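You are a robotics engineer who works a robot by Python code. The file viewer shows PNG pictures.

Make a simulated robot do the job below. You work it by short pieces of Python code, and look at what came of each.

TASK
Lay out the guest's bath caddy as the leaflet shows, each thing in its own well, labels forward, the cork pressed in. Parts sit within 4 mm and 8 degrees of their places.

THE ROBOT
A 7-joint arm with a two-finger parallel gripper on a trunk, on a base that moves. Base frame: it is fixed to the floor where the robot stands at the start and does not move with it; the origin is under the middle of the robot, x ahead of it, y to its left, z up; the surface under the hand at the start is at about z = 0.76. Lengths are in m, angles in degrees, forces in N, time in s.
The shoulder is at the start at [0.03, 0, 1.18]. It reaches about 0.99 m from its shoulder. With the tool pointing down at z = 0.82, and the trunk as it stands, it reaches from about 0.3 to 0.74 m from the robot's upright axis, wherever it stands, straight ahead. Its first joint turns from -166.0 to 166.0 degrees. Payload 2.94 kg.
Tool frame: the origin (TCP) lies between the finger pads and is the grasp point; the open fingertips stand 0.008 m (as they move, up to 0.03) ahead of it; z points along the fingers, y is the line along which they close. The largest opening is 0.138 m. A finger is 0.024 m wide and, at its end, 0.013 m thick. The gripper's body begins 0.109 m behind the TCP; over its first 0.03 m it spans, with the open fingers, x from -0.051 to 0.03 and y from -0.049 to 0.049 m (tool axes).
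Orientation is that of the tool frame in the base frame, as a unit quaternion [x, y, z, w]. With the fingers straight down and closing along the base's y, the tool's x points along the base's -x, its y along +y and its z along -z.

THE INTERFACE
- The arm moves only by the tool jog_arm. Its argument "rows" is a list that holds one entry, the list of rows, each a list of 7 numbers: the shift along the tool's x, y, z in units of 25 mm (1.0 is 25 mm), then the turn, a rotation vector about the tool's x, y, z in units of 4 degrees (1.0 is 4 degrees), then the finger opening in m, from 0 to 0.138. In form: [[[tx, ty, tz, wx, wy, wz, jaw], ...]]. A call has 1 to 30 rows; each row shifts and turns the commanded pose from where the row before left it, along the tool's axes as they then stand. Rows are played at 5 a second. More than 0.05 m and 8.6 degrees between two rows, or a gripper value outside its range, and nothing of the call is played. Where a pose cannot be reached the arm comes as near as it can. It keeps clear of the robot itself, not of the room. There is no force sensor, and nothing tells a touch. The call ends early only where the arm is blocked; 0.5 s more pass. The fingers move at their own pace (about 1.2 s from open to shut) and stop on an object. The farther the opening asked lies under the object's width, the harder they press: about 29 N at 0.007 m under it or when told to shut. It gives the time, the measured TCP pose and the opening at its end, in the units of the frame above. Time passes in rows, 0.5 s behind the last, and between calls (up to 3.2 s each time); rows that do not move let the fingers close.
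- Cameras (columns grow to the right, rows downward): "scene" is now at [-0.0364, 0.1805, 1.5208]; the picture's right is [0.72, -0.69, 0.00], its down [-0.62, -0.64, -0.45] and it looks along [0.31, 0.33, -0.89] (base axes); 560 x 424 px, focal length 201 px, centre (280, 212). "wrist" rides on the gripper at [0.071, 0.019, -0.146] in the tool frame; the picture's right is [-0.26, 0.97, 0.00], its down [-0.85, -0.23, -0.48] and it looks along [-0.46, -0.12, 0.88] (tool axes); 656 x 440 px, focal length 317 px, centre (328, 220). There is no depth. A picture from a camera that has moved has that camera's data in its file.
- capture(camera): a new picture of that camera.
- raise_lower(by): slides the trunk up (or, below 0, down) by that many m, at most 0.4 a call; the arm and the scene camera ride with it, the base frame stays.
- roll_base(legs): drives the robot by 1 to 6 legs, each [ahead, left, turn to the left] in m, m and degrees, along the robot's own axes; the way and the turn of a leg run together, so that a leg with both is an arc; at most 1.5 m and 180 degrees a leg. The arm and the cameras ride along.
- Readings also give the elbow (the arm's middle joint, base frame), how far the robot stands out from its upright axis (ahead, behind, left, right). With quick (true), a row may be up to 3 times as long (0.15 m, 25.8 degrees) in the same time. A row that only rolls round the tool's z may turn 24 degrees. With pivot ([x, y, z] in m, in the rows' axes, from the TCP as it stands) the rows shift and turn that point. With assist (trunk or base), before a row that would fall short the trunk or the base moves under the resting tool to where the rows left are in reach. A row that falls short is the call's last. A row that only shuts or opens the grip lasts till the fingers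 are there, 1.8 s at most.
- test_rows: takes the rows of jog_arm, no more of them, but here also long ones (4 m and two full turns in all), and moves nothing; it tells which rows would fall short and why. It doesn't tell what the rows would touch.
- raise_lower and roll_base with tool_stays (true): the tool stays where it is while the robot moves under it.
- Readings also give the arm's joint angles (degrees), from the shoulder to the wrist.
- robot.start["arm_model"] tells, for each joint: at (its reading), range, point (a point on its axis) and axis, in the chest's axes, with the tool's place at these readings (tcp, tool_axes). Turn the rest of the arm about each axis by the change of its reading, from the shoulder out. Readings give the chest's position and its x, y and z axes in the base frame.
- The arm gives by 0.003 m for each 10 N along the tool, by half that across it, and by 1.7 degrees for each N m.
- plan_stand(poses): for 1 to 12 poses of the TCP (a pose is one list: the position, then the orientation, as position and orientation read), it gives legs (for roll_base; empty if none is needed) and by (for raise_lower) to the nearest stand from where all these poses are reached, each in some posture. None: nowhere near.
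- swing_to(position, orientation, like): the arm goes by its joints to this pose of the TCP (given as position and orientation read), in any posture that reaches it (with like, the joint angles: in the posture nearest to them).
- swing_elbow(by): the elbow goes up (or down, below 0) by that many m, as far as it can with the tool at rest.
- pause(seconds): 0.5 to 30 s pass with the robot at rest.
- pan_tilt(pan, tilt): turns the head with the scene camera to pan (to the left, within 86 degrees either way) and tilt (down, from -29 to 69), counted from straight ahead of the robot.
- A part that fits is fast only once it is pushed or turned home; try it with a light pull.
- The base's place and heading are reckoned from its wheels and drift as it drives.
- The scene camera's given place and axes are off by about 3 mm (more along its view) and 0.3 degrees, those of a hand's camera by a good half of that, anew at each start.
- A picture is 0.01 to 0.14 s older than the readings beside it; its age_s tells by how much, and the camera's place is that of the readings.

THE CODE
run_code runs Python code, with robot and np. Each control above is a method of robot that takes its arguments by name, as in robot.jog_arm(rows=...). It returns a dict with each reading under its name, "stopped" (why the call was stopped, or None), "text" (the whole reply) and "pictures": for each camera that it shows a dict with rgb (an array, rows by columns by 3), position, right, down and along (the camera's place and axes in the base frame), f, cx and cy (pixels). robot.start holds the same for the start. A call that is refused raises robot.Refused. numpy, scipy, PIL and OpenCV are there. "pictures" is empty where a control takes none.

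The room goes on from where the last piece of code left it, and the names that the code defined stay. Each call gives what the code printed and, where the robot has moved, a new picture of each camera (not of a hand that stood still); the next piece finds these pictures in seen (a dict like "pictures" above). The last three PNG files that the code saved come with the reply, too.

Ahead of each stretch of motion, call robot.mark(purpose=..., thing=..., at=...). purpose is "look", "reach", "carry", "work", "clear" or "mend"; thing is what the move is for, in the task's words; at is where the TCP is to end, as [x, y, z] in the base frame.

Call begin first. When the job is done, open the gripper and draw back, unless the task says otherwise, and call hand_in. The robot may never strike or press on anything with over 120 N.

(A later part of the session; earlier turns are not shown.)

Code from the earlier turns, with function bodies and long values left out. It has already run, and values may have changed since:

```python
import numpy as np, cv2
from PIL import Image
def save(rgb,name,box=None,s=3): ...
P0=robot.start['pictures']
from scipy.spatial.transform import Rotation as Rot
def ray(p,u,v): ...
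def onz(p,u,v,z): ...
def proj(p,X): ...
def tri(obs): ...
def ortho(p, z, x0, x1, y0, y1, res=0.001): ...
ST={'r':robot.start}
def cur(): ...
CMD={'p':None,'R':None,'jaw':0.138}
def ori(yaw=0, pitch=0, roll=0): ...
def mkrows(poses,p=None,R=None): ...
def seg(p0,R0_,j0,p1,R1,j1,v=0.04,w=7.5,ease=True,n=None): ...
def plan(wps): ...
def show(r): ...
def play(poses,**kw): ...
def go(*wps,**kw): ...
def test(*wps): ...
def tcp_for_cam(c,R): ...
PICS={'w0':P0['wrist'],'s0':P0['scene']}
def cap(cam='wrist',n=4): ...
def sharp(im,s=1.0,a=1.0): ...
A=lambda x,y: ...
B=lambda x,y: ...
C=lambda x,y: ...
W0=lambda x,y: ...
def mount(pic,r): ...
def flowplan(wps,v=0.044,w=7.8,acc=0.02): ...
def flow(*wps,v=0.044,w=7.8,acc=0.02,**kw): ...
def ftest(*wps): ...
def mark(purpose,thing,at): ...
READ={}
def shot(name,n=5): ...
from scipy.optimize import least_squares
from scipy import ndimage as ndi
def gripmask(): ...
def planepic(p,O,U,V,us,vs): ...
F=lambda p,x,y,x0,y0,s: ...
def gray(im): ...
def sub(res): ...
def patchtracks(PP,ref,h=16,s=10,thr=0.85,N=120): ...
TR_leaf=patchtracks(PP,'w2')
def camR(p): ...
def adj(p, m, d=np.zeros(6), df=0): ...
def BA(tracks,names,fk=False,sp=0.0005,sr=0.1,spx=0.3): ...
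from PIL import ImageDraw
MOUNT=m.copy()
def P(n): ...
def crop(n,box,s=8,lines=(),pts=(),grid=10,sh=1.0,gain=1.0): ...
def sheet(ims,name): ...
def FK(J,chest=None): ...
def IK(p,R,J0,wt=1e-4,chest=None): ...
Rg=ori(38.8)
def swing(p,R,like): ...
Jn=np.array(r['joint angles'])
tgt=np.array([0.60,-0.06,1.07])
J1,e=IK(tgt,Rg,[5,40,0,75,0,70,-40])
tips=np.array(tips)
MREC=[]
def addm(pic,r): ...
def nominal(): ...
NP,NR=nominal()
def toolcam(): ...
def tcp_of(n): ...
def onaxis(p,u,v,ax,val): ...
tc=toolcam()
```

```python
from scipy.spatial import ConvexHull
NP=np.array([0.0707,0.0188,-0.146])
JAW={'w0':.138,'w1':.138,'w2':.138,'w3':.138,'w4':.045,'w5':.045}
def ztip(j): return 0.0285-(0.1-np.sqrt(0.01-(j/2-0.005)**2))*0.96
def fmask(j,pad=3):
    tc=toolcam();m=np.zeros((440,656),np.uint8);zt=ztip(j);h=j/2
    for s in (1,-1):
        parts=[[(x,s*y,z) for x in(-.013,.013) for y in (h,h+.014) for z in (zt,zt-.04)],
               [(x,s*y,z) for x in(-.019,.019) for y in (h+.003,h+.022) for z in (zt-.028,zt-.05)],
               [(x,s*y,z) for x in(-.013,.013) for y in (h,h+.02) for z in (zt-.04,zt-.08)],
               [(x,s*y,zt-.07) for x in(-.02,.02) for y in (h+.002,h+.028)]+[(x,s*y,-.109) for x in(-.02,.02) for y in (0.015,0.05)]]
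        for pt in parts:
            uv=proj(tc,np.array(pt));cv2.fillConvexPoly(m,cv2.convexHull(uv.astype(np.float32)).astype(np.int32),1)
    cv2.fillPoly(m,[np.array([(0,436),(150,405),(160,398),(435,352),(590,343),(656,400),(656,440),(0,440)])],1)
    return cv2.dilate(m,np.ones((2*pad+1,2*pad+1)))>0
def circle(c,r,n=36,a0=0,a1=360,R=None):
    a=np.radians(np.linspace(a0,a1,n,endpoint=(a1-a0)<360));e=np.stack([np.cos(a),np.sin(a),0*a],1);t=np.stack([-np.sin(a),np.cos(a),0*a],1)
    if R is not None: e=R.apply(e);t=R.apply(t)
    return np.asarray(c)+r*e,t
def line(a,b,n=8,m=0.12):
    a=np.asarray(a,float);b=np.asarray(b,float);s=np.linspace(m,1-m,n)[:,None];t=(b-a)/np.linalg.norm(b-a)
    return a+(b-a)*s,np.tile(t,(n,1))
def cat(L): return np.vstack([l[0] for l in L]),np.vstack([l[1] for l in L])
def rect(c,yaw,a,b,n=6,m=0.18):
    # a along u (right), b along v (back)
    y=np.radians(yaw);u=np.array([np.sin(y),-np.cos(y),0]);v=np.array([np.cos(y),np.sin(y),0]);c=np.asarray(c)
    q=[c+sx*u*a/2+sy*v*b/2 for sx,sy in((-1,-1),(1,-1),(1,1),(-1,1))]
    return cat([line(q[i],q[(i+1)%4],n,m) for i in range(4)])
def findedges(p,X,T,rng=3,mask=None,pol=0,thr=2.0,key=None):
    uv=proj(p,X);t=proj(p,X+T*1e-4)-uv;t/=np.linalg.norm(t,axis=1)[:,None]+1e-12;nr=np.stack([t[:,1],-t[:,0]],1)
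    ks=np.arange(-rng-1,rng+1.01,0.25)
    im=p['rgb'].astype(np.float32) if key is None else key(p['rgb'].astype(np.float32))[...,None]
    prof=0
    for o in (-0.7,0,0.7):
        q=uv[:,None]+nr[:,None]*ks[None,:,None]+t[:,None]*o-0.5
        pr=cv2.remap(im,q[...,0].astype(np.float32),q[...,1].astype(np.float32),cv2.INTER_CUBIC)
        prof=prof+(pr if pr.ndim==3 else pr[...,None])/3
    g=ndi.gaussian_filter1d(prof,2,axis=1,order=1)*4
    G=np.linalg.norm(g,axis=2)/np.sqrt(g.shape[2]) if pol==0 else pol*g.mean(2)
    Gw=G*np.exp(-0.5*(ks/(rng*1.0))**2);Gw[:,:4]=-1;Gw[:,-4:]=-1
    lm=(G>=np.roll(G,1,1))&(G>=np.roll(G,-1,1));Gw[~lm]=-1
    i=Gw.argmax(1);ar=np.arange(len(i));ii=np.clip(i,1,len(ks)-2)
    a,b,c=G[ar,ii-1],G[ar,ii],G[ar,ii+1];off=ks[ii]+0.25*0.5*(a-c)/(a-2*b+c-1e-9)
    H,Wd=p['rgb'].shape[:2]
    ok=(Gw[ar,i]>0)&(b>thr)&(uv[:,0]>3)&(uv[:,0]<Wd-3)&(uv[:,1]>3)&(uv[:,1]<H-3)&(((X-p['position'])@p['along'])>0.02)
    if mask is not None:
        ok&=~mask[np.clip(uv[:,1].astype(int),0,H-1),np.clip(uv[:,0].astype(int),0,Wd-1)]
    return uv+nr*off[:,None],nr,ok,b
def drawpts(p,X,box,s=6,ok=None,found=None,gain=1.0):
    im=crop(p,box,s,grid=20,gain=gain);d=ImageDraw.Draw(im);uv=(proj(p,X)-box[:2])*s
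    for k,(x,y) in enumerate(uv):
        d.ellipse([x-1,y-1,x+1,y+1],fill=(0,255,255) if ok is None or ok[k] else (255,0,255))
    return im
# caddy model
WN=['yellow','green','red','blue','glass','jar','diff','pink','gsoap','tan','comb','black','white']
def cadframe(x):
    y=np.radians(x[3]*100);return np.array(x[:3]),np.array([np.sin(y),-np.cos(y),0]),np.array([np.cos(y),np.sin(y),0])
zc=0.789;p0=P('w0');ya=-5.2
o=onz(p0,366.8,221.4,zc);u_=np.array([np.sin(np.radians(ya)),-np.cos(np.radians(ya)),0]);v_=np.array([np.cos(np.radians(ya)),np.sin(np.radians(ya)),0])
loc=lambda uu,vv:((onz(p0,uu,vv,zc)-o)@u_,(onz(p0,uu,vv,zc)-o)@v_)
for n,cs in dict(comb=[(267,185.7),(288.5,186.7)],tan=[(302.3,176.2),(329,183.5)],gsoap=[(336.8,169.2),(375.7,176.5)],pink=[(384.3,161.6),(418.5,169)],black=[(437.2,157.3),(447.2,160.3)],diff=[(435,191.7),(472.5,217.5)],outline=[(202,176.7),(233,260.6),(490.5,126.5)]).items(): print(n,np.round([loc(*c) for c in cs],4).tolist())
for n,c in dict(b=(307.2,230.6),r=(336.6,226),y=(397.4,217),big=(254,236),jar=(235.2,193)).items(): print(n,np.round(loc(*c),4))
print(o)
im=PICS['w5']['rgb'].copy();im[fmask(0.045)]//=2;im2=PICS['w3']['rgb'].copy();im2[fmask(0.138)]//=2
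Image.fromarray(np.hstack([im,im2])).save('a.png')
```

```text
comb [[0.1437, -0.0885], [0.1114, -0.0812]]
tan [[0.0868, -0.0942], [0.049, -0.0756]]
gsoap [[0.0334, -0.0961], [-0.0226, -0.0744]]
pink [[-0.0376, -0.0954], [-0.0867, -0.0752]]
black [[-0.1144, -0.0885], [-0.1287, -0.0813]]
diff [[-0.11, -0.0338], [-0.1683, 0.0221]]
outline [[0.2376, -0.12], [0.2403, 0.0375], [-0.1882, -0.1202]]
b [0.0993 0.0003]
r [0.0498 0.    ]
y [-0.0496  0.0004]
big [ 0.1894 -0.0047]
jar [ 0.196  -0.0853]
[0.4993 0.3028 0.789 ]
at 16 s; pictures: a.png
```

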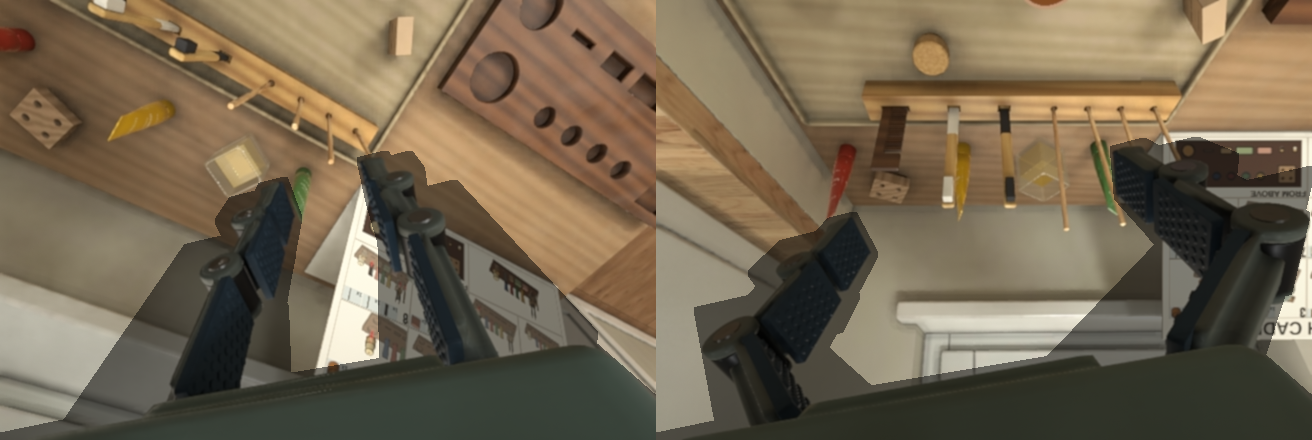

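```python
WELL0=dict(yellow=(-.0496,0,.026),green=(0,0,.026),red=(.0497,0,.026),blue=(.0993,0,.026),glass=(.1894,-.0047,.058),jar=(.196,-.0853,.046),
 diff=(-.139,-.006,.058,.056),pink=(-.062,-.0853,.049,.020),gsoap=(.0054,-.0853,.056,.0217),tan=(.068,-.0853,.038,.0186),comb=(.1275,-.0853,.032,.0073),black=(-.1215,-.0853,.0143,.0072),white=(-.1665,-.0853,.0143,.0072),outline=(.0255,-.0413,.427,.1575))
def packw(W): return np.concatenate([W[k] for k in WELL0])
def unpackw(x):
    o={};i=0
    for k,v in WELL0.items(): o[k]=x[i:i+len(v)];i+=len(v)
    return o
CAD=np.array([0.4993,0.3028,0.789,-0.052]);WELL={k:np.array(v) for k,v in WELL0.items()}
def wellpos(k,cad=None,W=None):
    o,u,v=cadframe(CAD if cad is None else cad);w=(WELL if W is None else W)[k];return o+u*w[0]+v*w[1]
def cadmodel(cad,W,keys=None):
    L=[];lab=[]
    for k in (keys or W):
        w=W[k];c=wellpos(k,cad,W)
        e=circle(c,w[2]/2,24 if w[2]<.03 else 40) if len(w)==3 else rect(c,cad[3]*100,w[2],w[3],12 if k=='outline' else 5,0.06 if k=='outline' else 0.25)
        L.append(e);lab+=[k]*len(e[0])
    return (*cat(L),np.array(lab))
PADOBS=[(.138,1,1,0,456,152.5),(.138,1,-1,0,460,194.5),(.138,1,1,1,489.5,174),(.138,1,-1,1,490.5,224),(.138,-1,1,0,196.5,218),(.138,-1,-1,0,214.5,252.5),(.138,-1,-1,1,192,291),
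 (.045,-1,1,0,283,182),(.045,-1,-1,0,294.5,216),(.045,-1,-1,1,287,244.5),(.045,1,1,0,360,162.3)]
DELTA={};EXCL={};EXTRA=[]
def P(n): return adj(PICS[n],MOUNT,DELTA.get(n,np.zeros(6))) if n[0]=='w' else PICS[n]
def trivec(cams,tracks):
    out=[]
    A=np.zeros((len(tracks),3,3));b=np.zeros((len(tracks),3));ob={}
    for n,q in cams.items():
        i=np.array([k for k,t in enumerate(tracks) if n in t],int)
        if not len(i): continue
        uv=np.array([tracks[k][n] for k in i]);ob[n]=(i,uv)
        d=q['along']+np.outer((uv[:,0]-q['cx'])/q['f'],q['right'])+np.outer((uv[:,1]-q['cy'])/q['f'],q['down']);d/=np.linalg.norm(d,axis=1)[:,None]
        M=np.eye(3)-d[:,:,None]*d[:,None,:];A[i]+=M;b[i]+=M@q['position']
    X=np.linalg.solve(A,b[...,None])[...,0]
    return np.concatenate([(proj(cams[n],X[i])-uv).ravel() for n,(i,uv) in ob.items()])
def jointfit(cadpics,iters=3,sp=0.0003,sr=0.05):
    global MOUNT,CAD,WELL,PADP
    tracks=TR_leaf[::2]+EXTRA
    names=sorted(set(cadpics)|{n for t in tracks for n in t});nn=len(names);w0_=packw(WELL0);nw=len(w0_)
    x=np.r_[MOUNT,CAD,packw(WELL),[.0115,.036,.007,.026],np.concatenate([DELTA.get(n,np.zeros(6)) for n in names])]
    M=NR.as_matrix();tc0=dict(position=NP,right=M[:,0],down=M[:,1],along=M[:,2],f=317.3,cx=328.,cy=220.)
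    def un(x): return x[:6],x[6:10],unpackw(x[10:10+nw]),x[10+nw:14+nw],x[14+nw:].reshape(-1,6)
    for it in range(iters):
        m,cad,W,pp,D=un(x);X,T,lab=cadmodel(cad,W);E={}
        for n in cadpics:
            q=adj(PICS[n],m,D[names.index(n)]);f,nr,ok,b=findedges(q,X,T,3 if it==0 else 2,fmask(JAW[n]))
            ok&=~np.isin(lab,list(EXCL.get(n,()))+['outline']*(it==0))
            E[n]=(f[ok],nr[ok],ok)
        def res(x):
            m,cad,W,pp,D=un(x);X,T,lab=cadmodel(cad,W);cams={n:adj(PICS[n],m,D[k]) for k,n in enumerate(names)};o=[]
            for n in cadpics:
                f,nr,ok=E[n];o.append(((proj(cams[n],X[ok])-f)*nr).sum(1)/0.5)
            o.append(trivec(cams,tracks)/0.3)
            tc=adj(tc0,m);Xp=np.array([(sx*pp[0],sy*j/2,(pp[2] if j>.1 else pp[3])-k*pp[1]) for j,sy,sx,k,u,v in PADOBS])
            o.append((proj(tc,Xp)-np.array([p[4:] for p in PADOBS])).ravel()/1.0)
            o+=[m[:3]/0.002,m[3:]/np.radians(0.2),(packw(W)-w0_)/0.01,W['green'][:2]/1e-5,[(W['blue'][1]-W['yellow'][1])/1e-4],[(W[k][1]-W['gsoap'][1])/2e-4 for k in('pink','tan','comb','black','white')],(D/np.r_[[sp]*3,[np.radians(sr)]*3]).ravel()]
            return np.concatenate(o)
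        s=least_squares(res,x,loss='soft_l1',f_scale=1.0,x_scale=0.001,max_nfev=15);x=s.x
    m,cad,W,pp,D=un(x);MOUNT,CAD,WELL,PADP=m,cad,W,pp
    sd=np.sqrt(np.diag(np.linalg.inv(s.jac.T@s.jac)))
    print('mount mm',np.round(m[:3]*1e3,2),np.round(sd[:3]*1e3,2),'deg',np.round(np.degrees(m[3:]),3),np.round(np.degrees(sd[3:6]),3));print('caddy',cad,sd[6:10],'pad',pp)
    i=0
    for n in cadpics:
        k=E[n][2].sum();print(n,k,'med px',np.round(np.median(np.abs(s.fun[i:i+k]))*0.5,2),end='; ');i+=k
    print()
    for k,n in enumerate(names): DELTA[n]=D[k];print(n,np.round(D[k][:3]*1e3,2),np.round(np.degrees(D[k][3:]),2))
    for k in W: print(k,np.round(W[k]*1e3,1),np.round(wellpos(k),4))
import time;t=time.time()
jointfit(['w0','w5','w4']);print(time.time()-t)
X,T,lab=cadmodel(CAD,WELL)
drawpts(P('w5'),X,(430,0,656,235),5).save('a.png');drawpts(P('w0'),X,(195,115,500,265),5).save('b.png')
```

```text
mount mm [1.11 0.11 1.4 ] [0.28 0.56 0.69] deg [ 0.081  0.113 -0.001] [0.079 0.051 0.06 ]
caddy [ 0.5022  0.3036  0.787  -0.0518] [0.0007 0.0005 0.0008 0.0008] pad [0.0113 0.033  0.0054 0.0267]
w0 325 med px 0.13; w5 236 med px 0.13; w4 33 med px 0.17; 
w0 [0.04 0.08 0.12] [ 0.02 -0.02 -0.01]
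w1 [-0.06  0.15 -0.19] [0.01 0.04 0.03]
w2 [ 0.1  -0.22  0.1 ] [-0.01 -0.02 -0.03]
w3 [0.06 0.04 0.15] [ 0.03 -0.04  0.  ]
w4 [ 0.03 -0.12 -0.12] [-0.11  0.   -0.  ]
w5 [-0.21  0.04 -0.07] [-0.02  0.03  0.03]
yellow [-49.9   0.2  27.3] [0.5069 0.3532 0.787 ]
green [-0.   0.  27.3] [0.5022 0.3036 0.787 ]
red [49.9 -0.1 27.3] [0.4976 0.2538 0.787 ]
blue [99.8  0.2 27.1] [0.4934 0.2042 0.787 ]
glass [190.7  -3.8  58.9] [0.4812 0.114  0.787 ]
jar [196.7 -85.3  47.3] [0.3995 0.1154 0.787 ]
diff [-139.    -6.3   58.    57.6] [0.5085 0.4426 0.787 ]
pink [-62.4 -86.3  49.4  20.7] [0.4219 0.3735 0.787 ]
gsoap [  5.  -86.3  57.   24. ] [0.4158 0.3064 0.787 ]
tan [ 68.3 -86.5  37.9  18.3] [0.4099 0.2433 0.787 ]
comb [128.  -86.5  31.9   5. ] [0.4045 0.1839 0.787 ]
black [-121.7  -86.2   13.6    6.7] [0.4274 0.4326 0.787 ]
white [-166.5  -86.3   14.3    7.2] [0.4313 0.4772 0.787 ]
outline [ 25.  -41.8 429.6 160.2] [0.4584 0.2824 0.787 ]
16.813404321670532
at 16 s; pictures: a.png, b.png
```

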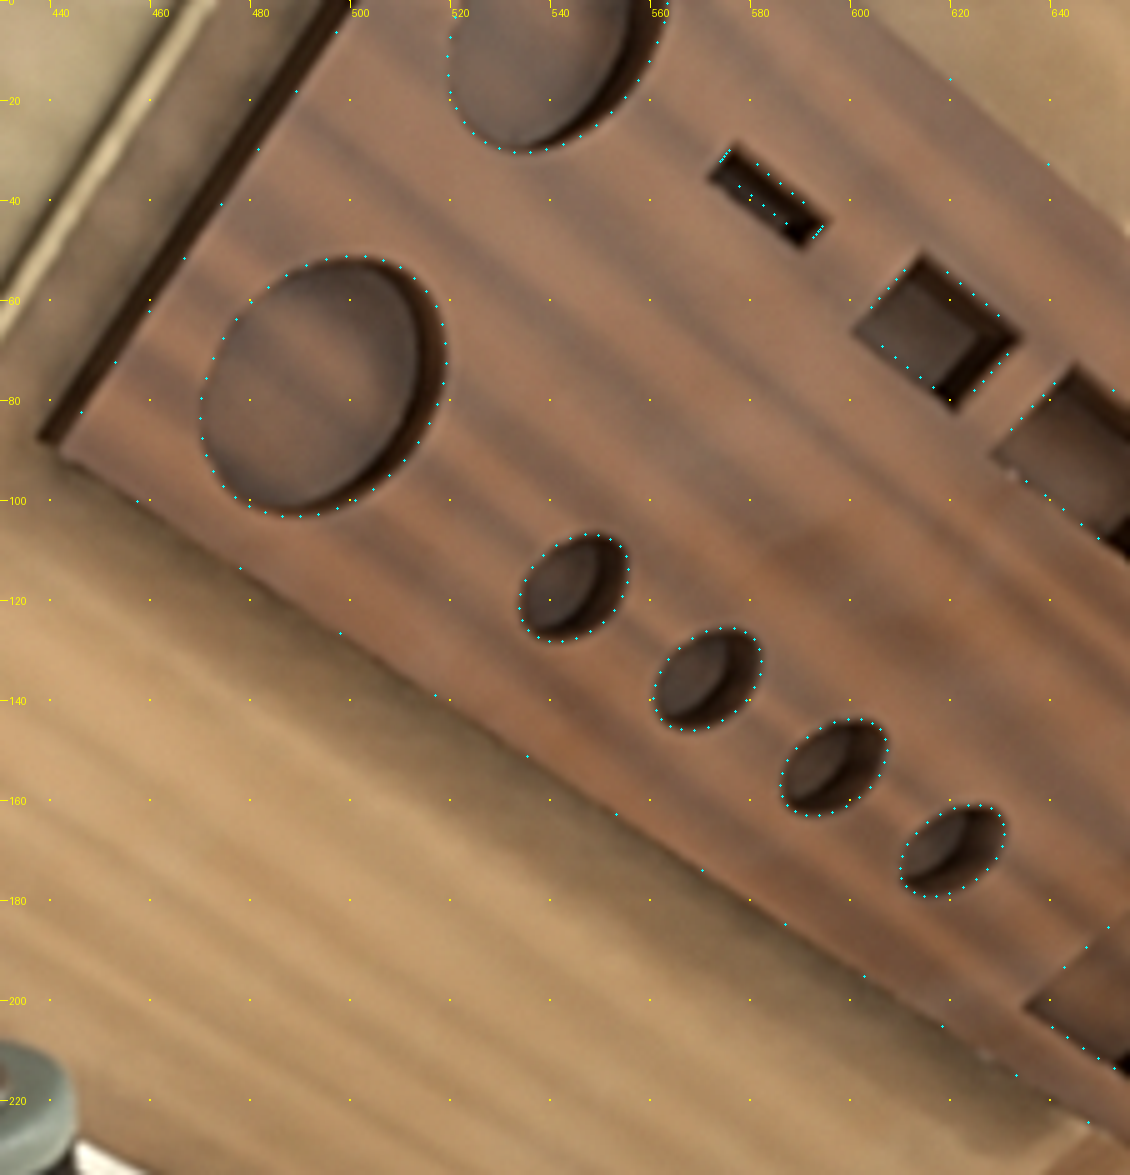

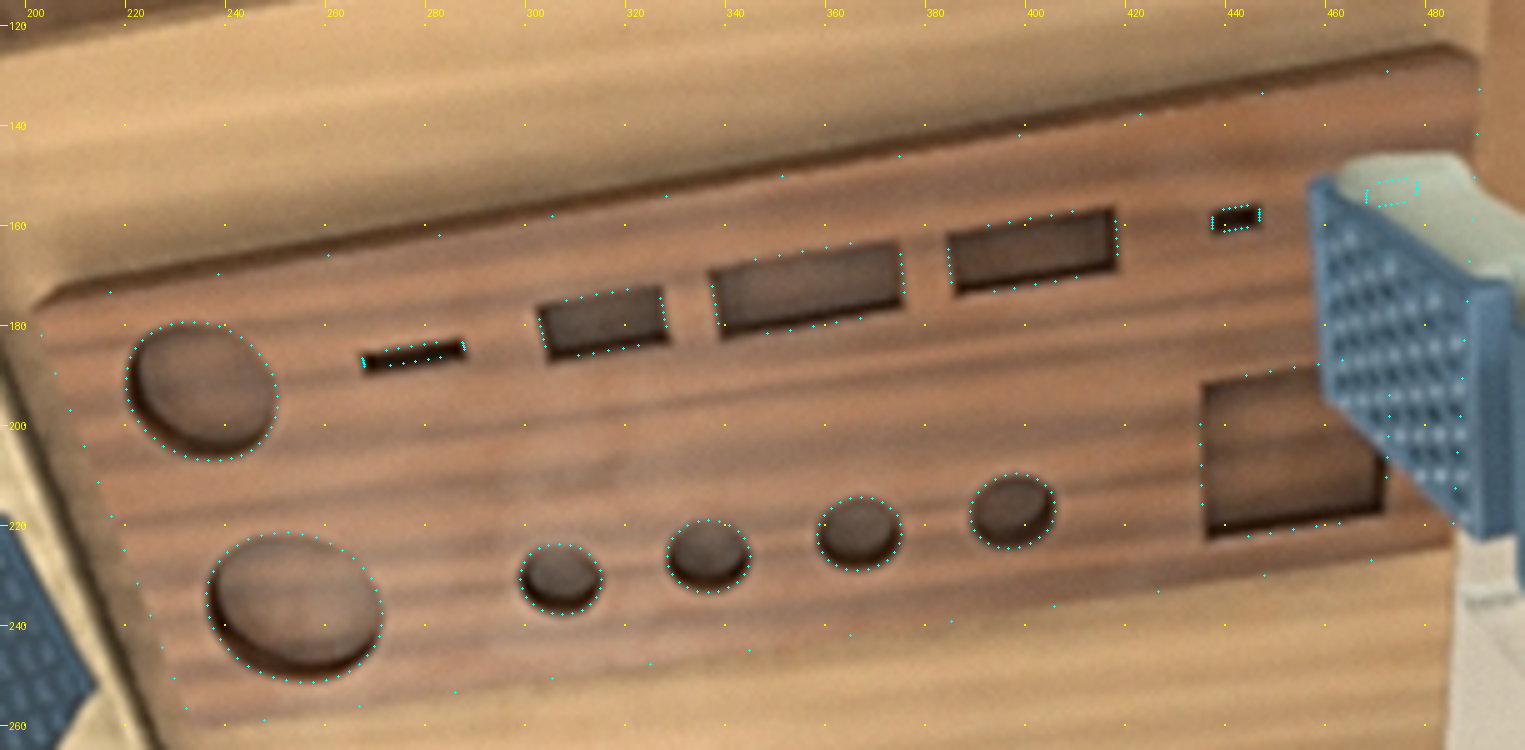

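```python
a=tri([(P('w0'),193.2,383.0),(P('w3'),452.0,208.3),(P('w5'),292,199)]);print(a)
b=tri([(P('w0'),210,388.7),(P('w3'),462,215.3),(P('w2'),10.3,198.3),(P('w5'),301.5,221.7)]);print(b)
a,b=a[0],b[0];c=(a+b)/2;yw=np.degrees(np.arctan2(*(b-a)[1::-1]));print(c,np.linalg.norm(a-b),yw)
def shot(name,n=5):
    PICS[name]=cap('wrist',n);READ[name]=(ST['r'],CMD['p'].copy(),CMD['R']);JAW[name]=ST['r']['opening'];addm(PICS[name],ST['r'])
    p,R=tcp_of(name);print(name,'cam-derived tcp',np.round(p,4),'minus cmd',np.round((p-CMD['p'])*1e3,1),np.round((R*CMD['R'].inv()).as_rotvec(degrees=True),2))
    return PICS[name]
Rg=ori(yw)
wp=[dict(p=[c[0],c[1],1.03],R=Rg,r=0.05),dict(p=[c[0],c[1],0.925])]
ftest(*wp)
r=flow(*wp)
shot('w6')
crop('w6',(240,100,420,280),6,lines=[[a,b]]).save('a.png')
```

```text
(array([ 0.6907, -0.0645,  0.8816]), [array([-0. , -0.4]), array([-0. ,  0.4]), array([0. , 0.2])])
(array([ 0.7153, -0.0438,  0.8801]), [array([-0.1, -0.3]), array([0.6, 1. ]), array([-0.3, -1.8]), array([-0.5,  0.2])])
[ 0.703  -0.0541  0.8808] 0.032129384800225855 40.06098921269852
8 rows: every row is in reach
t 17.7 p [0.7025, -0.0531, 0.9247] q [-0.342, 0.94, 0.0, 0.002] open 0.0451 J [5.4, 64.3, 1.8, 49.1, -1.5, 66.5, -44.0] stopped None chest [0.0004, 0.0009, 1.1786] base [-0.0003, 0.0011, -0.0]
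err mm [-0.5  1.  -0.3] deg [ 0.08 -0.22 -0.08]
w6 cam-derived tcp [ 0.7025 -0.0537  0.9269] minus cmd [-0.5  0.4  1.9] [ 0.19 -0.1  -0.17]
at 18 s; pictures: scene, wrist, a.png
```

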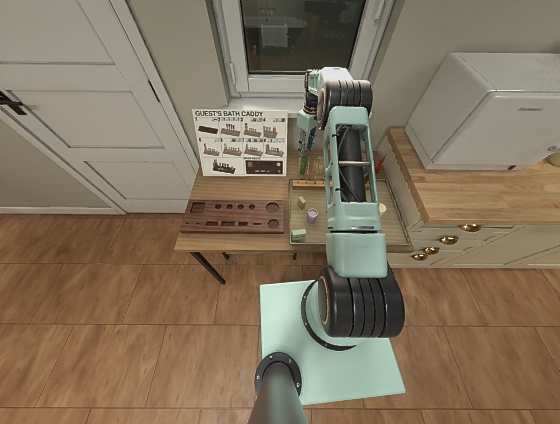

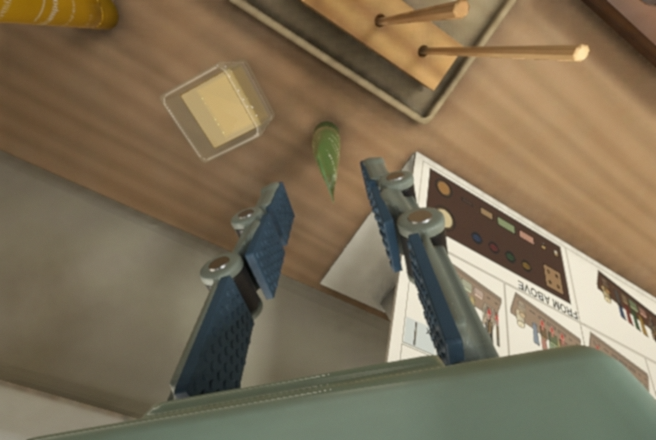

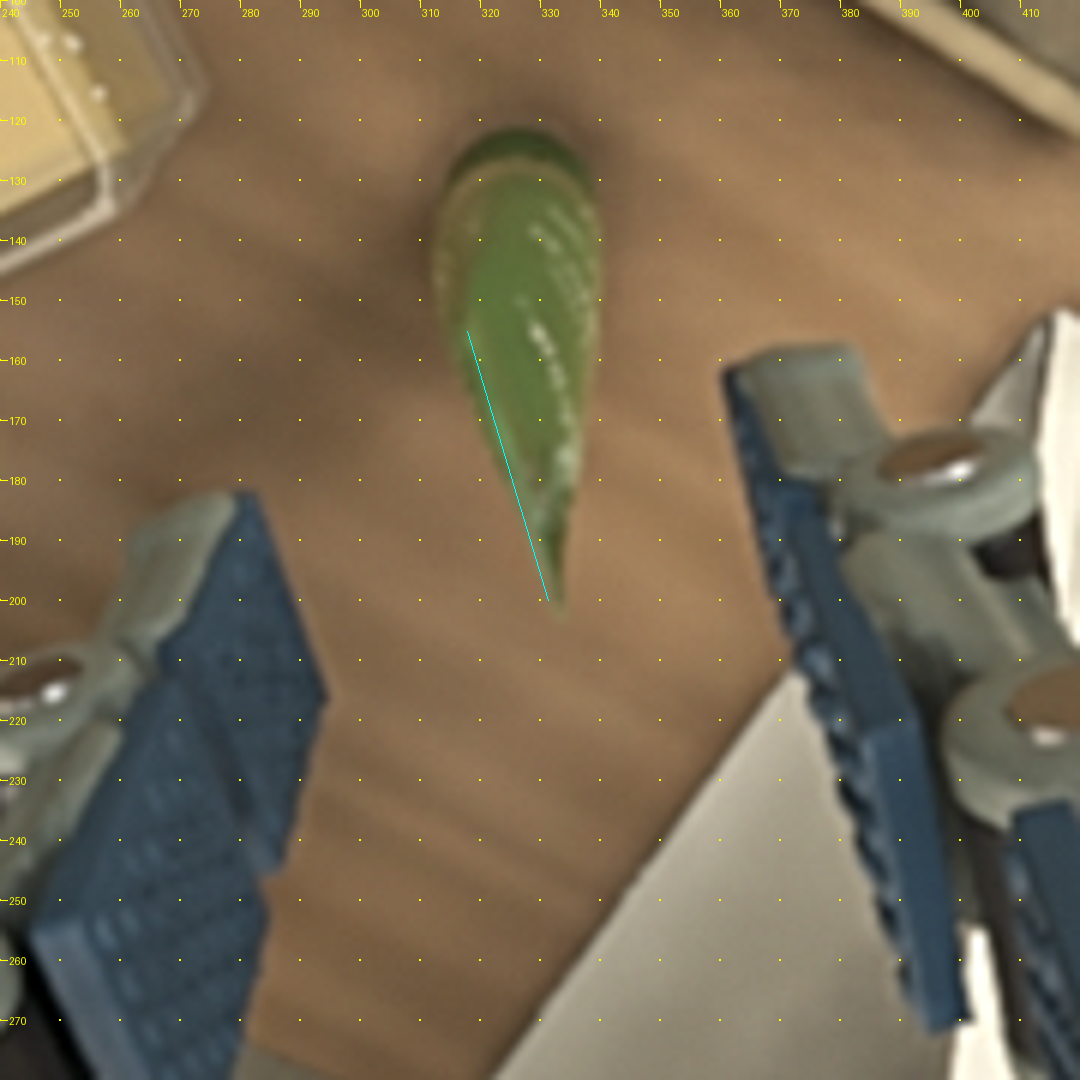

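```python
def fitmodel(model,x0,pics,sig,iters=4,rng=3,keys=None,thr=2.0,masks=None,verbose=True,pol=0):
    """model(x,cam)->X,T ; pics: names"""
    x=np.array(x0,float);x0=x.copy();sig=np.array(sig,float)
    for it in range(iters):
        E={}
        for n in pics:
            q=P(n);X,T=model(x,q);mk=fmask(JAW[n],1) if masks is None or n not in masks else masks[n]
            f,nr,ok,b=findedges(q,X,T,rng if it<2 else min(rng,2),mk,key=keys,thr=thr,pol=pol);E[n]=(q,f[ok],nr[ok],ok)
        def res(x): return np.concatenate([((proj(q,model(x,q)[0][ok])-f)*nr).sum(1)/0.4 for q,f,nr,ok in E.values()]+[(x-x0)/sig])
        s=least_squares(res,x,loss='soft_l1',x_scale=np.minimum(sig,0.01));x=s.x
    sd=np.sqrt(np.diag(np.linalg.inv(s.jac.T@s.jac)))
    if verbose: print('fit',np.round(x,4),'sd',np.round(sd,4),'n',[int(e[3].sum()) for e in E.values()],'med px',np.round(np.median(np.abs(s.fun[:-len(x)]))*0.4,2))
    return x
def cylsil(c,r,z0,z1,q,r1=None,n=8,bottom=True,top=False,R=None,span=75):
    """silhouette of an upright cylinder: sides, near bottom arc, optional top circle. c: xy (or a 3D origin with R)"""
    r1=r if r1 is None else r1
    o=np.array([c[0],c[1],0.]) if R is None else np.asarray(c);R=Rot.identity() if R is None else R
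    e=R.inv().apply(q['position']-o);a=np.degrees(np.arctan2(e[1],e[0]));d=np.hypot(e[0],e[1])
    # tangent angle of a cone
    k=(r1-r)/(z1-z0);re=r+k*(e[2]-z0);h=np.degrees(np.arccos(np.clip(re/d,-1,1)));L=[]
    for s in (1,-1):
        t=np.radians(a+s*h);L.append(line([r*np.cos(t),r*np.sin(t),z0],[r1*np.cos(t),r1*np.sin(t),z1],n))
    if bottom: L.append(circle([0,0,z0],r,16,a-h*span/90,a+h*span/90))
    if top: L.append(circle([0,0,z1],r1,32))
    X,T=cat(L);return o+R.apply(X),R.apply(T)
mod=lambda x,q:cylsil(x[:2],x[2],x[3],x[3]+0.016,q,n=4)
gk=lambda im:(im[...,0]-im[...,1]*0.6)*2
x=fitmodel(mod,[c[0],c[1],0.0115,0.763],['w2','w5','w6','w0','w4'],[.003,.003,.002,.004],keys=gk)
ims=[]
for n in ['w2','w5','w6','w0']:
    X,T=mod(x,P(n));uv=proj(P(n),X).mean(0).astype(int);b0=(max(uv[0]-30,0),max(uv[1]-30,0),max(uv[0]-30,0)+60,max(uv[1]-30,0)+60);ims.append(drawpts(P(n),X,b0,6))
sheet(ims,'a.png')
print(tri([(P('w0'),210,388.7),(P('w3'),462,215.3),(P('w5'),301.5,221.7),(P('w6'),333,202)]))
```

```text
fit [ 0.7024 -0.0542  0.0117  0.762 ] sd [0.0001 0.0001 0.0001 0.0002] n [20, 24, 24, 24, 22] med px 0.4
(array([ 0.7157, -0.0434,  0.8794]), [array([ 0.3, -0.5]), array([0.7, 0.7]), array([-0.2,  0.4]), array([-1.3, -1.5])])
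at 18 s; pictures: a.png
```

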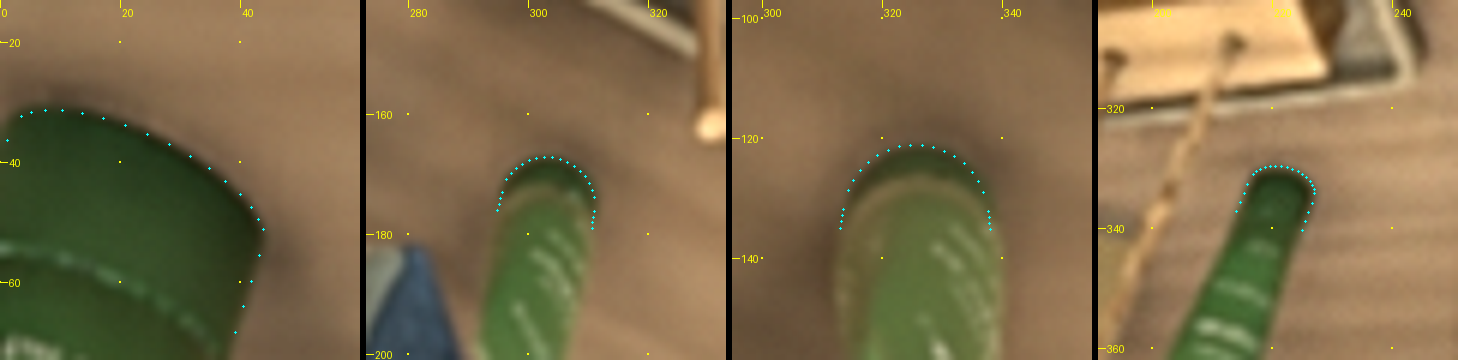

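```python
ZT=0.762
# well depths from the far wall's foot
def footarc(c,r,z,q,span=45):
    e=c[:2]-q['position'][:2];a=np.degrees(np.arctan2(e[1],e[0]));return circle([c[0],c[1],z],r,12,a-span,a+span)
for k in ('blue','red','green','glass','jar'):
    c_=wellpos(k);print(k,end=' ');fitmodel(lambda x,q:footarc(c_,WELL[k][2]/2,CAD[2]-x[0],q),[0.014],['w5'],[0.01],rng=2)
def grip(j=0.0,hold=1):
    ps=[(CMD['p'],CMD['R'],j)]*hold
    r=play(ps);return r
gp=np.array([0.7026,-0.0541,0.888])
r=flow(dict(p=gp,j=0.035,v=0.025))
r=grip(0.0)
shot('w7')
```

```text
blue fit [0.0135] sd [0.0003] n [12] med px 0.09
red fit [0.0135] sd [0.0003] n [12] med px 0.11
green fit [0.0137] sd [0.0002] n [12] med px 0.13
glass fit [0.0138] sd [0.0003] n [12] med px 0.12
jar fit [0.0138] sd [0.0004] n [6] med px 0.02
t 18.7 p [0.7014, -0.0534, 0.8863] q [-0.342, 0.94, 0.0, 0.002] open 0.0351 J [5.4, 67.4, 1.8, 49.1, -1.6, 63.3, -43.9] stopped None chest [0.0005, 0.0009, 1.1786] base [-0.0003, 0.0011, -0.0]
err mm [-1.2  0.7 -1.7] deg [ 0.08 -0.22 -0.08]
t 19.4 p [0.7014, -0.0535, 0.8864] q [-0.342, 0.94, 0.0, 0.002] open 0.0078 J [5.4, 67.4, 1.8, 49.2, -1.7, 63.3, -43.9] stopped None chest [0.0004, 0.0009, 1.1786] base [-0.0003, 0.0011, -0.0]
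err mm [-1.2  0.6 -1.6] deg [ 0.08 -0.22 -0.08]
w7 cam-derived tcp [ 0.703  -0.0544  0.8881] minus cmd [ 0.4 -0.3  0.1] [ 0.14 -0.23 -0.17]
at 19 s; pictures: scene, wrist
```

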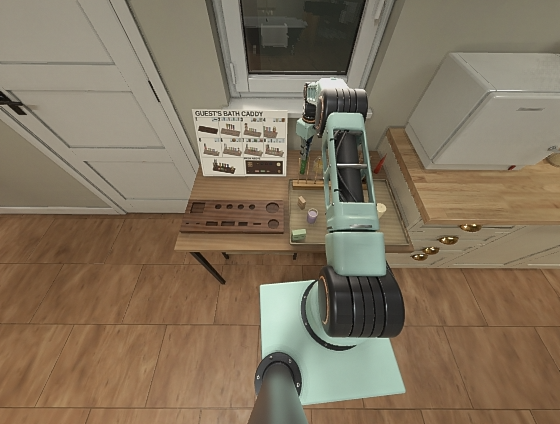

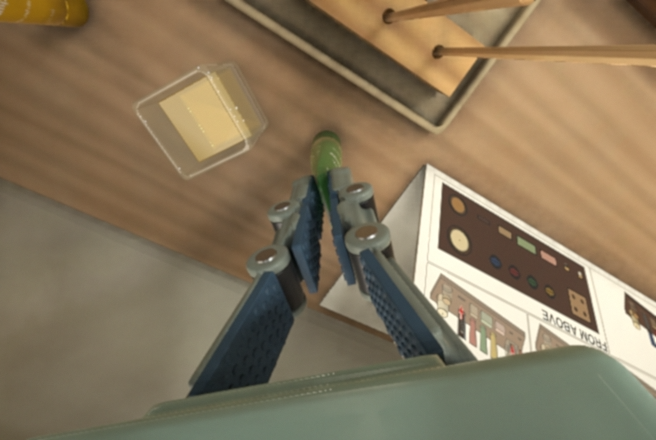

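```python
CY=CAD[3]*100
wg=wellpos('green');Rp=ori(CY+90);L=gp[2]-ZT
hov=np.array([wg[0],wg[1],CAD[2]+0.010+L])
wp=[dict(p=[gp[0],gp[1],1.01],r=0.04),dict(p=[wg[0],wg[1],0.99],R=Rp,r=0.05),dict(p=hov)]
ftest(*wp)
mark('carry','green tube',[wg[0],wg[1],CAD[2]-0.014+L])
r=flow(*wp)
shot('w8')
X,T,lab=cadmodel(CAD,WELL)
drawpts(P('w8'),X,(230,40,430,240),5).save('a.png')
```

```text
16 rows: every row is in reach
t 23.0 p [0.5014, 0.3043, 0.9212] q [-0.675, 0.738, 0.002, 0.002] open 0.0078 J [-23.8, 46.2, 13.0, 87.4, -12.5, 47.6, -43.5] stopped None chest [0.0004, 0.001, 1.1786] base [-0.0003, 0.0011, -0.0]
err mm [-0.8  0.7 -1.8] deg [ 0.32 -0.01  0.08]
w8 cam-derived tcp [0.5008 0.3032 0.9235] minus cmd [-1.4 -0.3  0.5] [ 0.33 -0.05 -0.02]
at 23 s; pictures: scene, wrist, a.png
```

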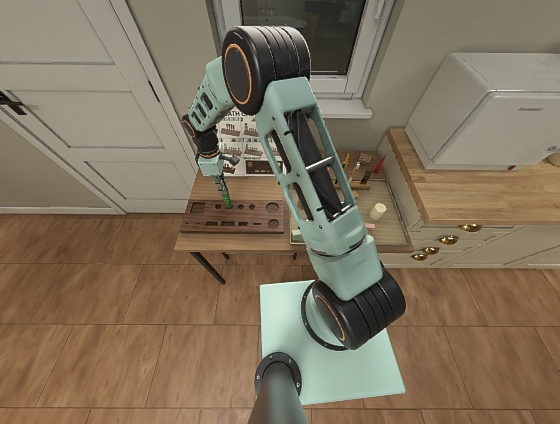

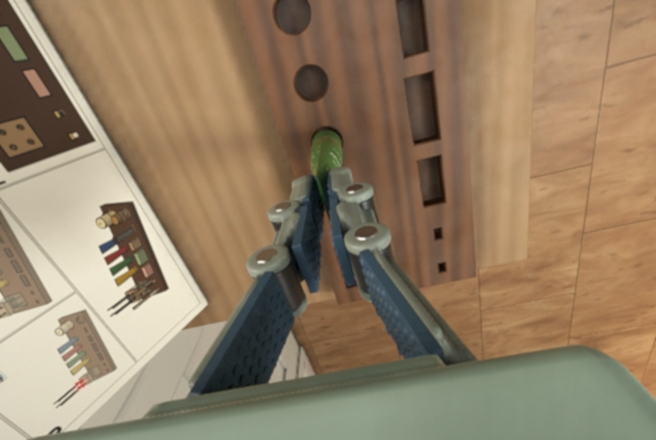

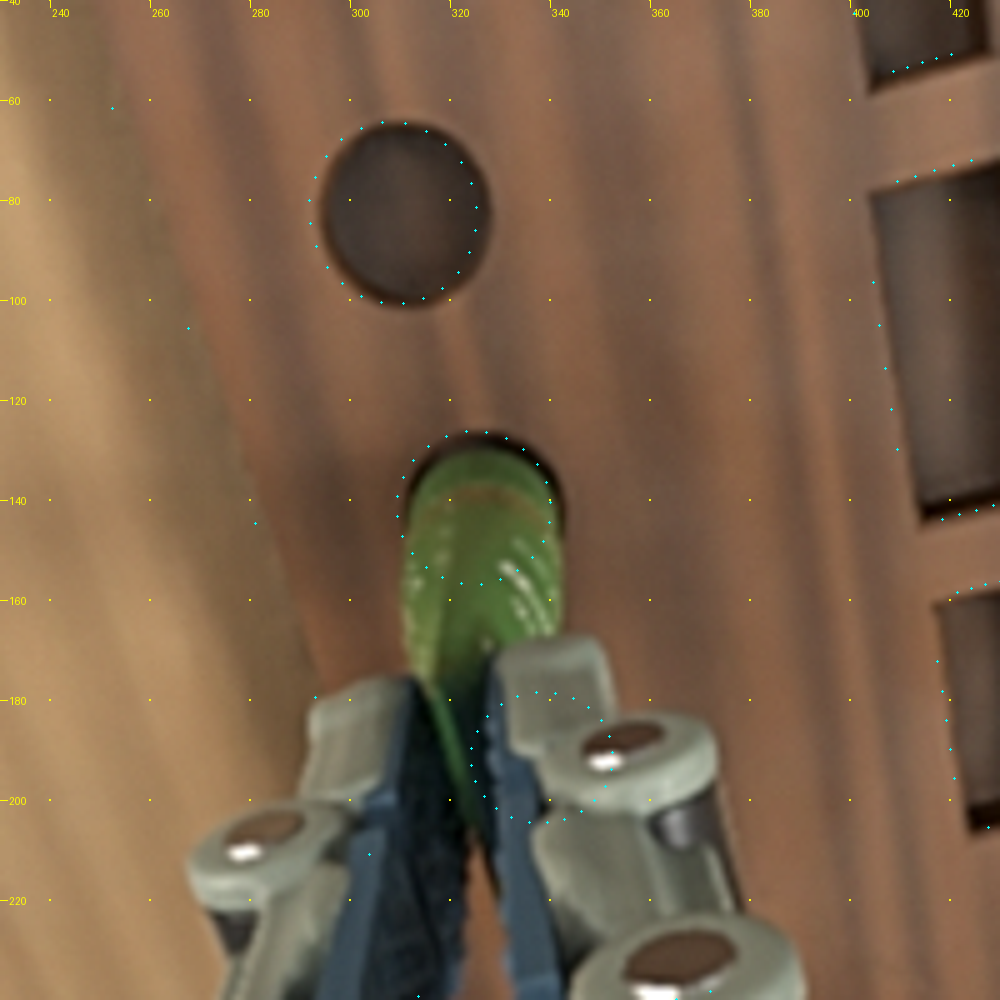

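```python
def fuse(n):
    # average the three noisy sources of the tool pose into the picture's camera pose
    if n not in READ or 'raw' in PICS[n]: return
    r,cp,cR=READ[n];p1,R1=tcp_of(n);p2=np.array(r['position']);R2=Rot.from_quat(r['orientation'])
    wc=0.4 if (n not in ('w2','w3','w4')) and np.linalg.norm(cp-(p1+p2)/2)<0.003 else 0
    p=wc*cp+(1-wc)*(p1+p2)/2;R=Rot.concatenate([R1,R2]).mean(weights=[0.6,0.4])
    PICS[n]['raw']={k:PICS[n][k] for k in('position','right','down','along')}
    M=(R*NR).as_matrix();PICS[n]['position']=p+R.apply(NP);PICS[n]['right'],PICS[n]['down'],PICS[n]['along']=M.T
_,NR=nominal();print(nominal()[0],NR.as_matrix().T)
for n in list(READ): fuse(n)
_shot=shot
def shot(name,n=5):
    _shot(name,n);fuse(name);return PICS[name]
EXCL['w8']=['green','yellow','diff']
WELL['comb'][3]=0.0072
for k in ('pink','gsoap','tan','comb','black','white'): WELL[k][1]=-0.0853
WELL['gsoap'][3]=0.022
DELTA['w8']=np.array([0.001,0,0,0,0,0])
jointfit(['w0','w5','w4','w8'],sp=0.0005,sr=0.08)
X,T,lab=cadmodel(CAD,WELL)
drawpts(P('w8'),X,(260,0,480,300),4).save('a.png')
```

```text
[ 0.0706  0.018  -0.1472] [[-0.2618  0.9651 -0.0007]
 [-0.8494 -0.2308 -0.4747]
 [-0.4583 -0.1237  0.8801]]
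mount mm [1.25 0.78 0.07] [0.31 0.58 0.75] deg [0.165 0.073 0.01 ] [0.088 0.071 0.07 ]
caddy [ 0.5012  0.304   0.7876 -0.0517] [0.0006 0.0005 0.0009 0.0009] pad [0.0114 0.0331 0.0044 0.026 ]
w0 325 med px 0.14; w5 239 med px 0.18; w4 33 med px 0.18; w8 106 med px 0.23; 
w0 [-0.06  0.3  -0.1 ] [ 0.06  0.01 -0.03]
w1 [ 0.14  0.24 -0.05] [0.02 0.01 0.06]
w2 [-0.15 -0.14 -0.29] [-0.02  0.01 -0.02]
w3 [-0.    0.1   0.16] [ 0.04 -0.03  0.03]
w4 [ 0.19 -0.23 -0.19] [-0.17 -0.02 -0.01]
w5 [-0.2   0.14  0.  ] [-0.01  0.03  0.  ]
w8 [ 0.08 -0.56  0.82] [-0.03 -0.01  0.  ]
yellow [-49.8   0.1  27.3] [0.5058 0.3536 0.7876]
green [-0.   0.  27.3] [0.5012 0.304  0.7876]
red [50.  -0.1 28. ] [0.4966 0.2542 0.7876]
blue [99.7  0.1 27.6] [0.4923 0.2047 0.7876]
glass [190.8  -4.   59. ] [0.48   0.1144 0.7876]
jar [196.7 -85.6  47.2] [0.3982 0.1158 0.7876]
diff [-139.    -6.1   58.    57.4] [0.5076 0.443  0.7876]
pink [-62.5 -85.9  49.1  21.6] [0.4212 0.374  0.7876]
gsoap [  5.2 -85.9  56.8  24.2] [0.4152 0.3066 0.7876]
tan [ 67.8 -85.7  38.6  20. ] [0.4097 0.2442 0.7876]
comb [128.  -85.7  31.8   7.6] [0.4043 0.1842 0.7876]
black [-121.9  -85.8   13.6    6.7] [0.4267 0.4331 0.7876]
white [-166.5  -85.9   14.3    7.2] [0.4307 0.4776 0.7876]
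outline [ 25.  -42.  429.7 160.2] [0.4571 0.2829 0.7876]
at 23 s; pictures: a.png
```

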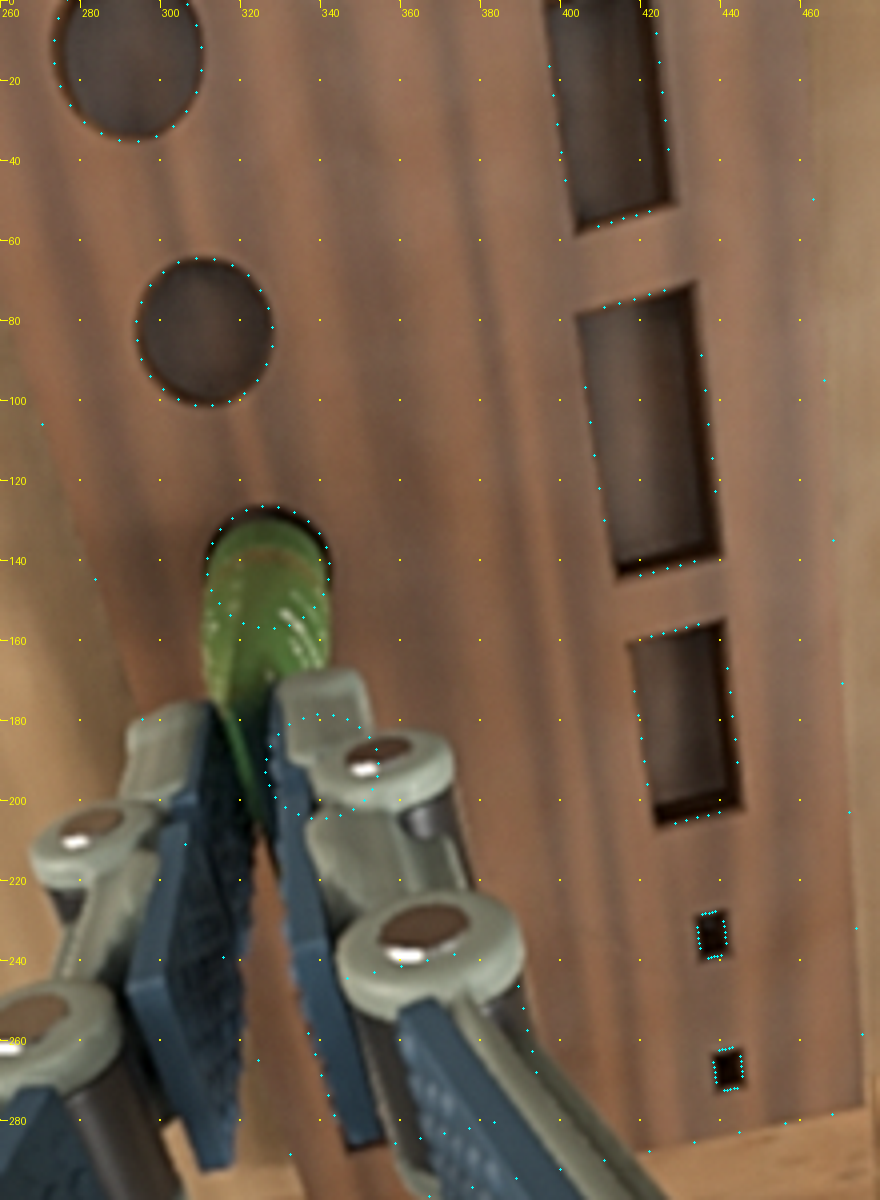

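```python
def fmask(j,pad=2):
    tc=toolcam();m=np.zeros((440,656),np.uint8);zt=ztip(j)-0.001;h=j/2
    for s in (1,-1):
        parts=[[(x,s*y,z) for x in(-.012,.012) for y in (h,h+.013) for z in (zt,zt-.04)],
               [(x,s*y,z) for x in(-.016,.016) for y in (h+.003,h+.019) for z in (zt-.03,zt-.046)],
               [(x,s*y,z) for x in(-.012,.012) for y in (h,h+.016) for z in (zt-.04,zt-.075)],
               [(x,s*y,z) for x in(-.016,.016) for y in (h+.002,h+.021) for z in (zt-.07,zt-.088)],
               [(x,s*y,zt-.08) for x in(-.014,.014) for y in (h+.002,h+.018)]+[(x,s*y,-.109) for x in(-.014,.014) for y in (0.012,0.034)]]
        for pt in parts:
            uv=proj(tc,np.array(pt));cv2.fillConvexPoly(m,cv2.convexHull(uv.astype(np.float32)).astype(np.int32),1)
    cv2.fillPoly(m,[np.array([(0,436),(150,405),(160,398),(435,352),(590,343),(656,400),(656,440),(0,440)])],1)
    return cv2.dilate(m,np.ones((2*pad+1,2*pad+1)))>0
def toolpose(n):
    q=P(n);tc=toolcam();R=Rot.from_matrix(camR(q)@camR(tc).T);return q['position']-R.apply(tc['position']),R
def capfit(n,L,key,r=0.0117,show_=True):
    p,R=toolpose(n);z=p[2]-L
    mod=lambda x,q:cylsil(x[:2],r,z,z+0.012,q,n=3)
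    x=fitmodel(mod,p[:2],[n],[.004,.004],keys=key)
    if show_: drawpts(P(n),mod(x,P(n))[0],(290,105,365,180),8).save('a.png')
    print('tool',np.round(p,4),'cap',np.round(x,4),round(z,4),'in tool',np.round(R.inv().apply(np.r_[x,z]-p)*1e3,1));return np.r_[x,z]
cp7=capfit('w7',L,gk);cp=capfit('w8',L,gk);print('well-cap mm',np.round((wellpos('green')-cp)*1e3,1))
im=PICS['w8']['rgb'].copy();im[fmask(JAW['w8'])]//=2;im2=PICS['w3']['rgb'].copy();im2[fmask(0.138)]//=2
Image.fromarray(np.hstack([im,im2])).save('b.png')
```

```text
fit [ 0.7019 -0.0536] sd [0.0001 0.0001] n [22] med px 0.22
tool [ 0.7024 -0.054   0.8876] cap [ 0.7019 -0.0536] 0.7616 in tool [  0.6   0.8 126. ]
fit [0.501  0.2994] sd [0.0002 0.0001] n [22] med px 0.33
tool [0.5016 0.303  0.9234] cap [0.501  0.2994] 0.7974 in tool [  4.3   0.4 126. ]
well-cap mm [ 0.2  4.6 -9.8]
at 23 s; pictures: a.png, b.png
```

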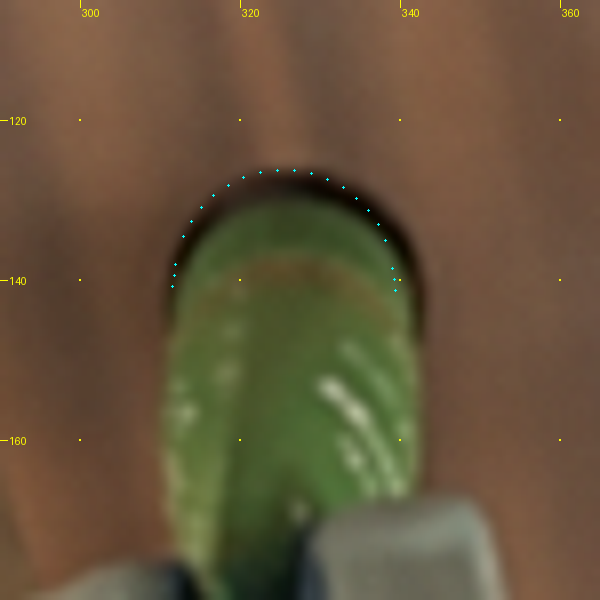

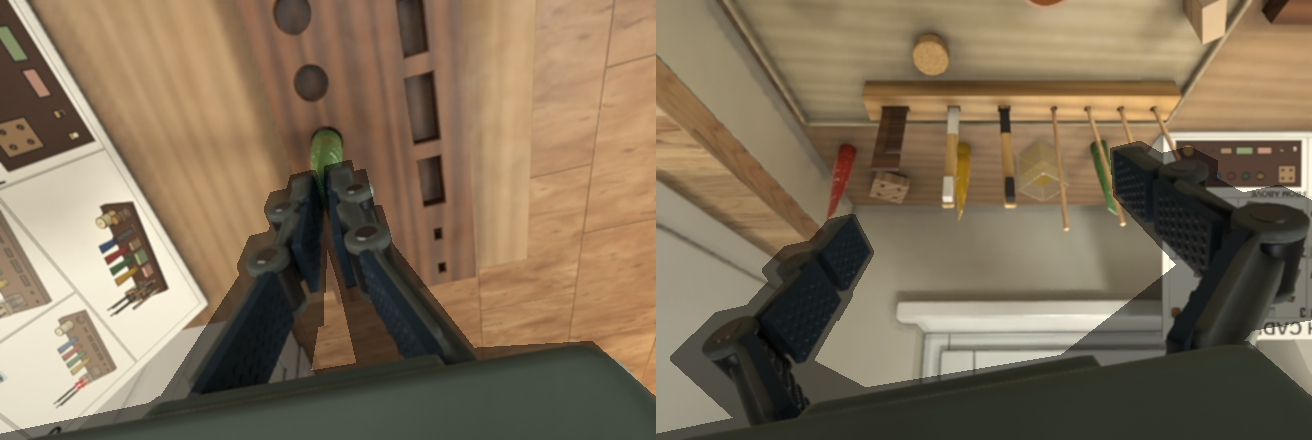

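```python
gk2=lambda im:np.clip(im[...,1]-im[...,0]+6,0,None)*4
cp7=capfit('w7',L,gk2);cp=capfit('w8',L,gk2);print('well-cap mm',np.round((wellpos('green')-cp)*1e3,1))
sheet([crop('w7',(290,105,365,180),8),crop('w8',(290,105,365,180),8)],'b.png')
```

```text
fit [ 0.7029 -0.0532] sd [0.0001 0.0002] n [14] med px 0.19
tool [ 0.7024 -0.054   0.8876] cap [ 0.7029 -0.0532] 0.7616 in tool [ -0.4   0.4 126. ]
fit [0.5007 0.3024] sd [0.0002 0.0002] n [22] med px 0.48
tool [0.5016 0.303  0.9234] cap [0.5007 0.3024] 0.7974 in tool [  1.4   0.9 126. ]
well-cap mm [ 0.4  1.6 -9.8]
at 23 s; pictures: a.png, b.png
```

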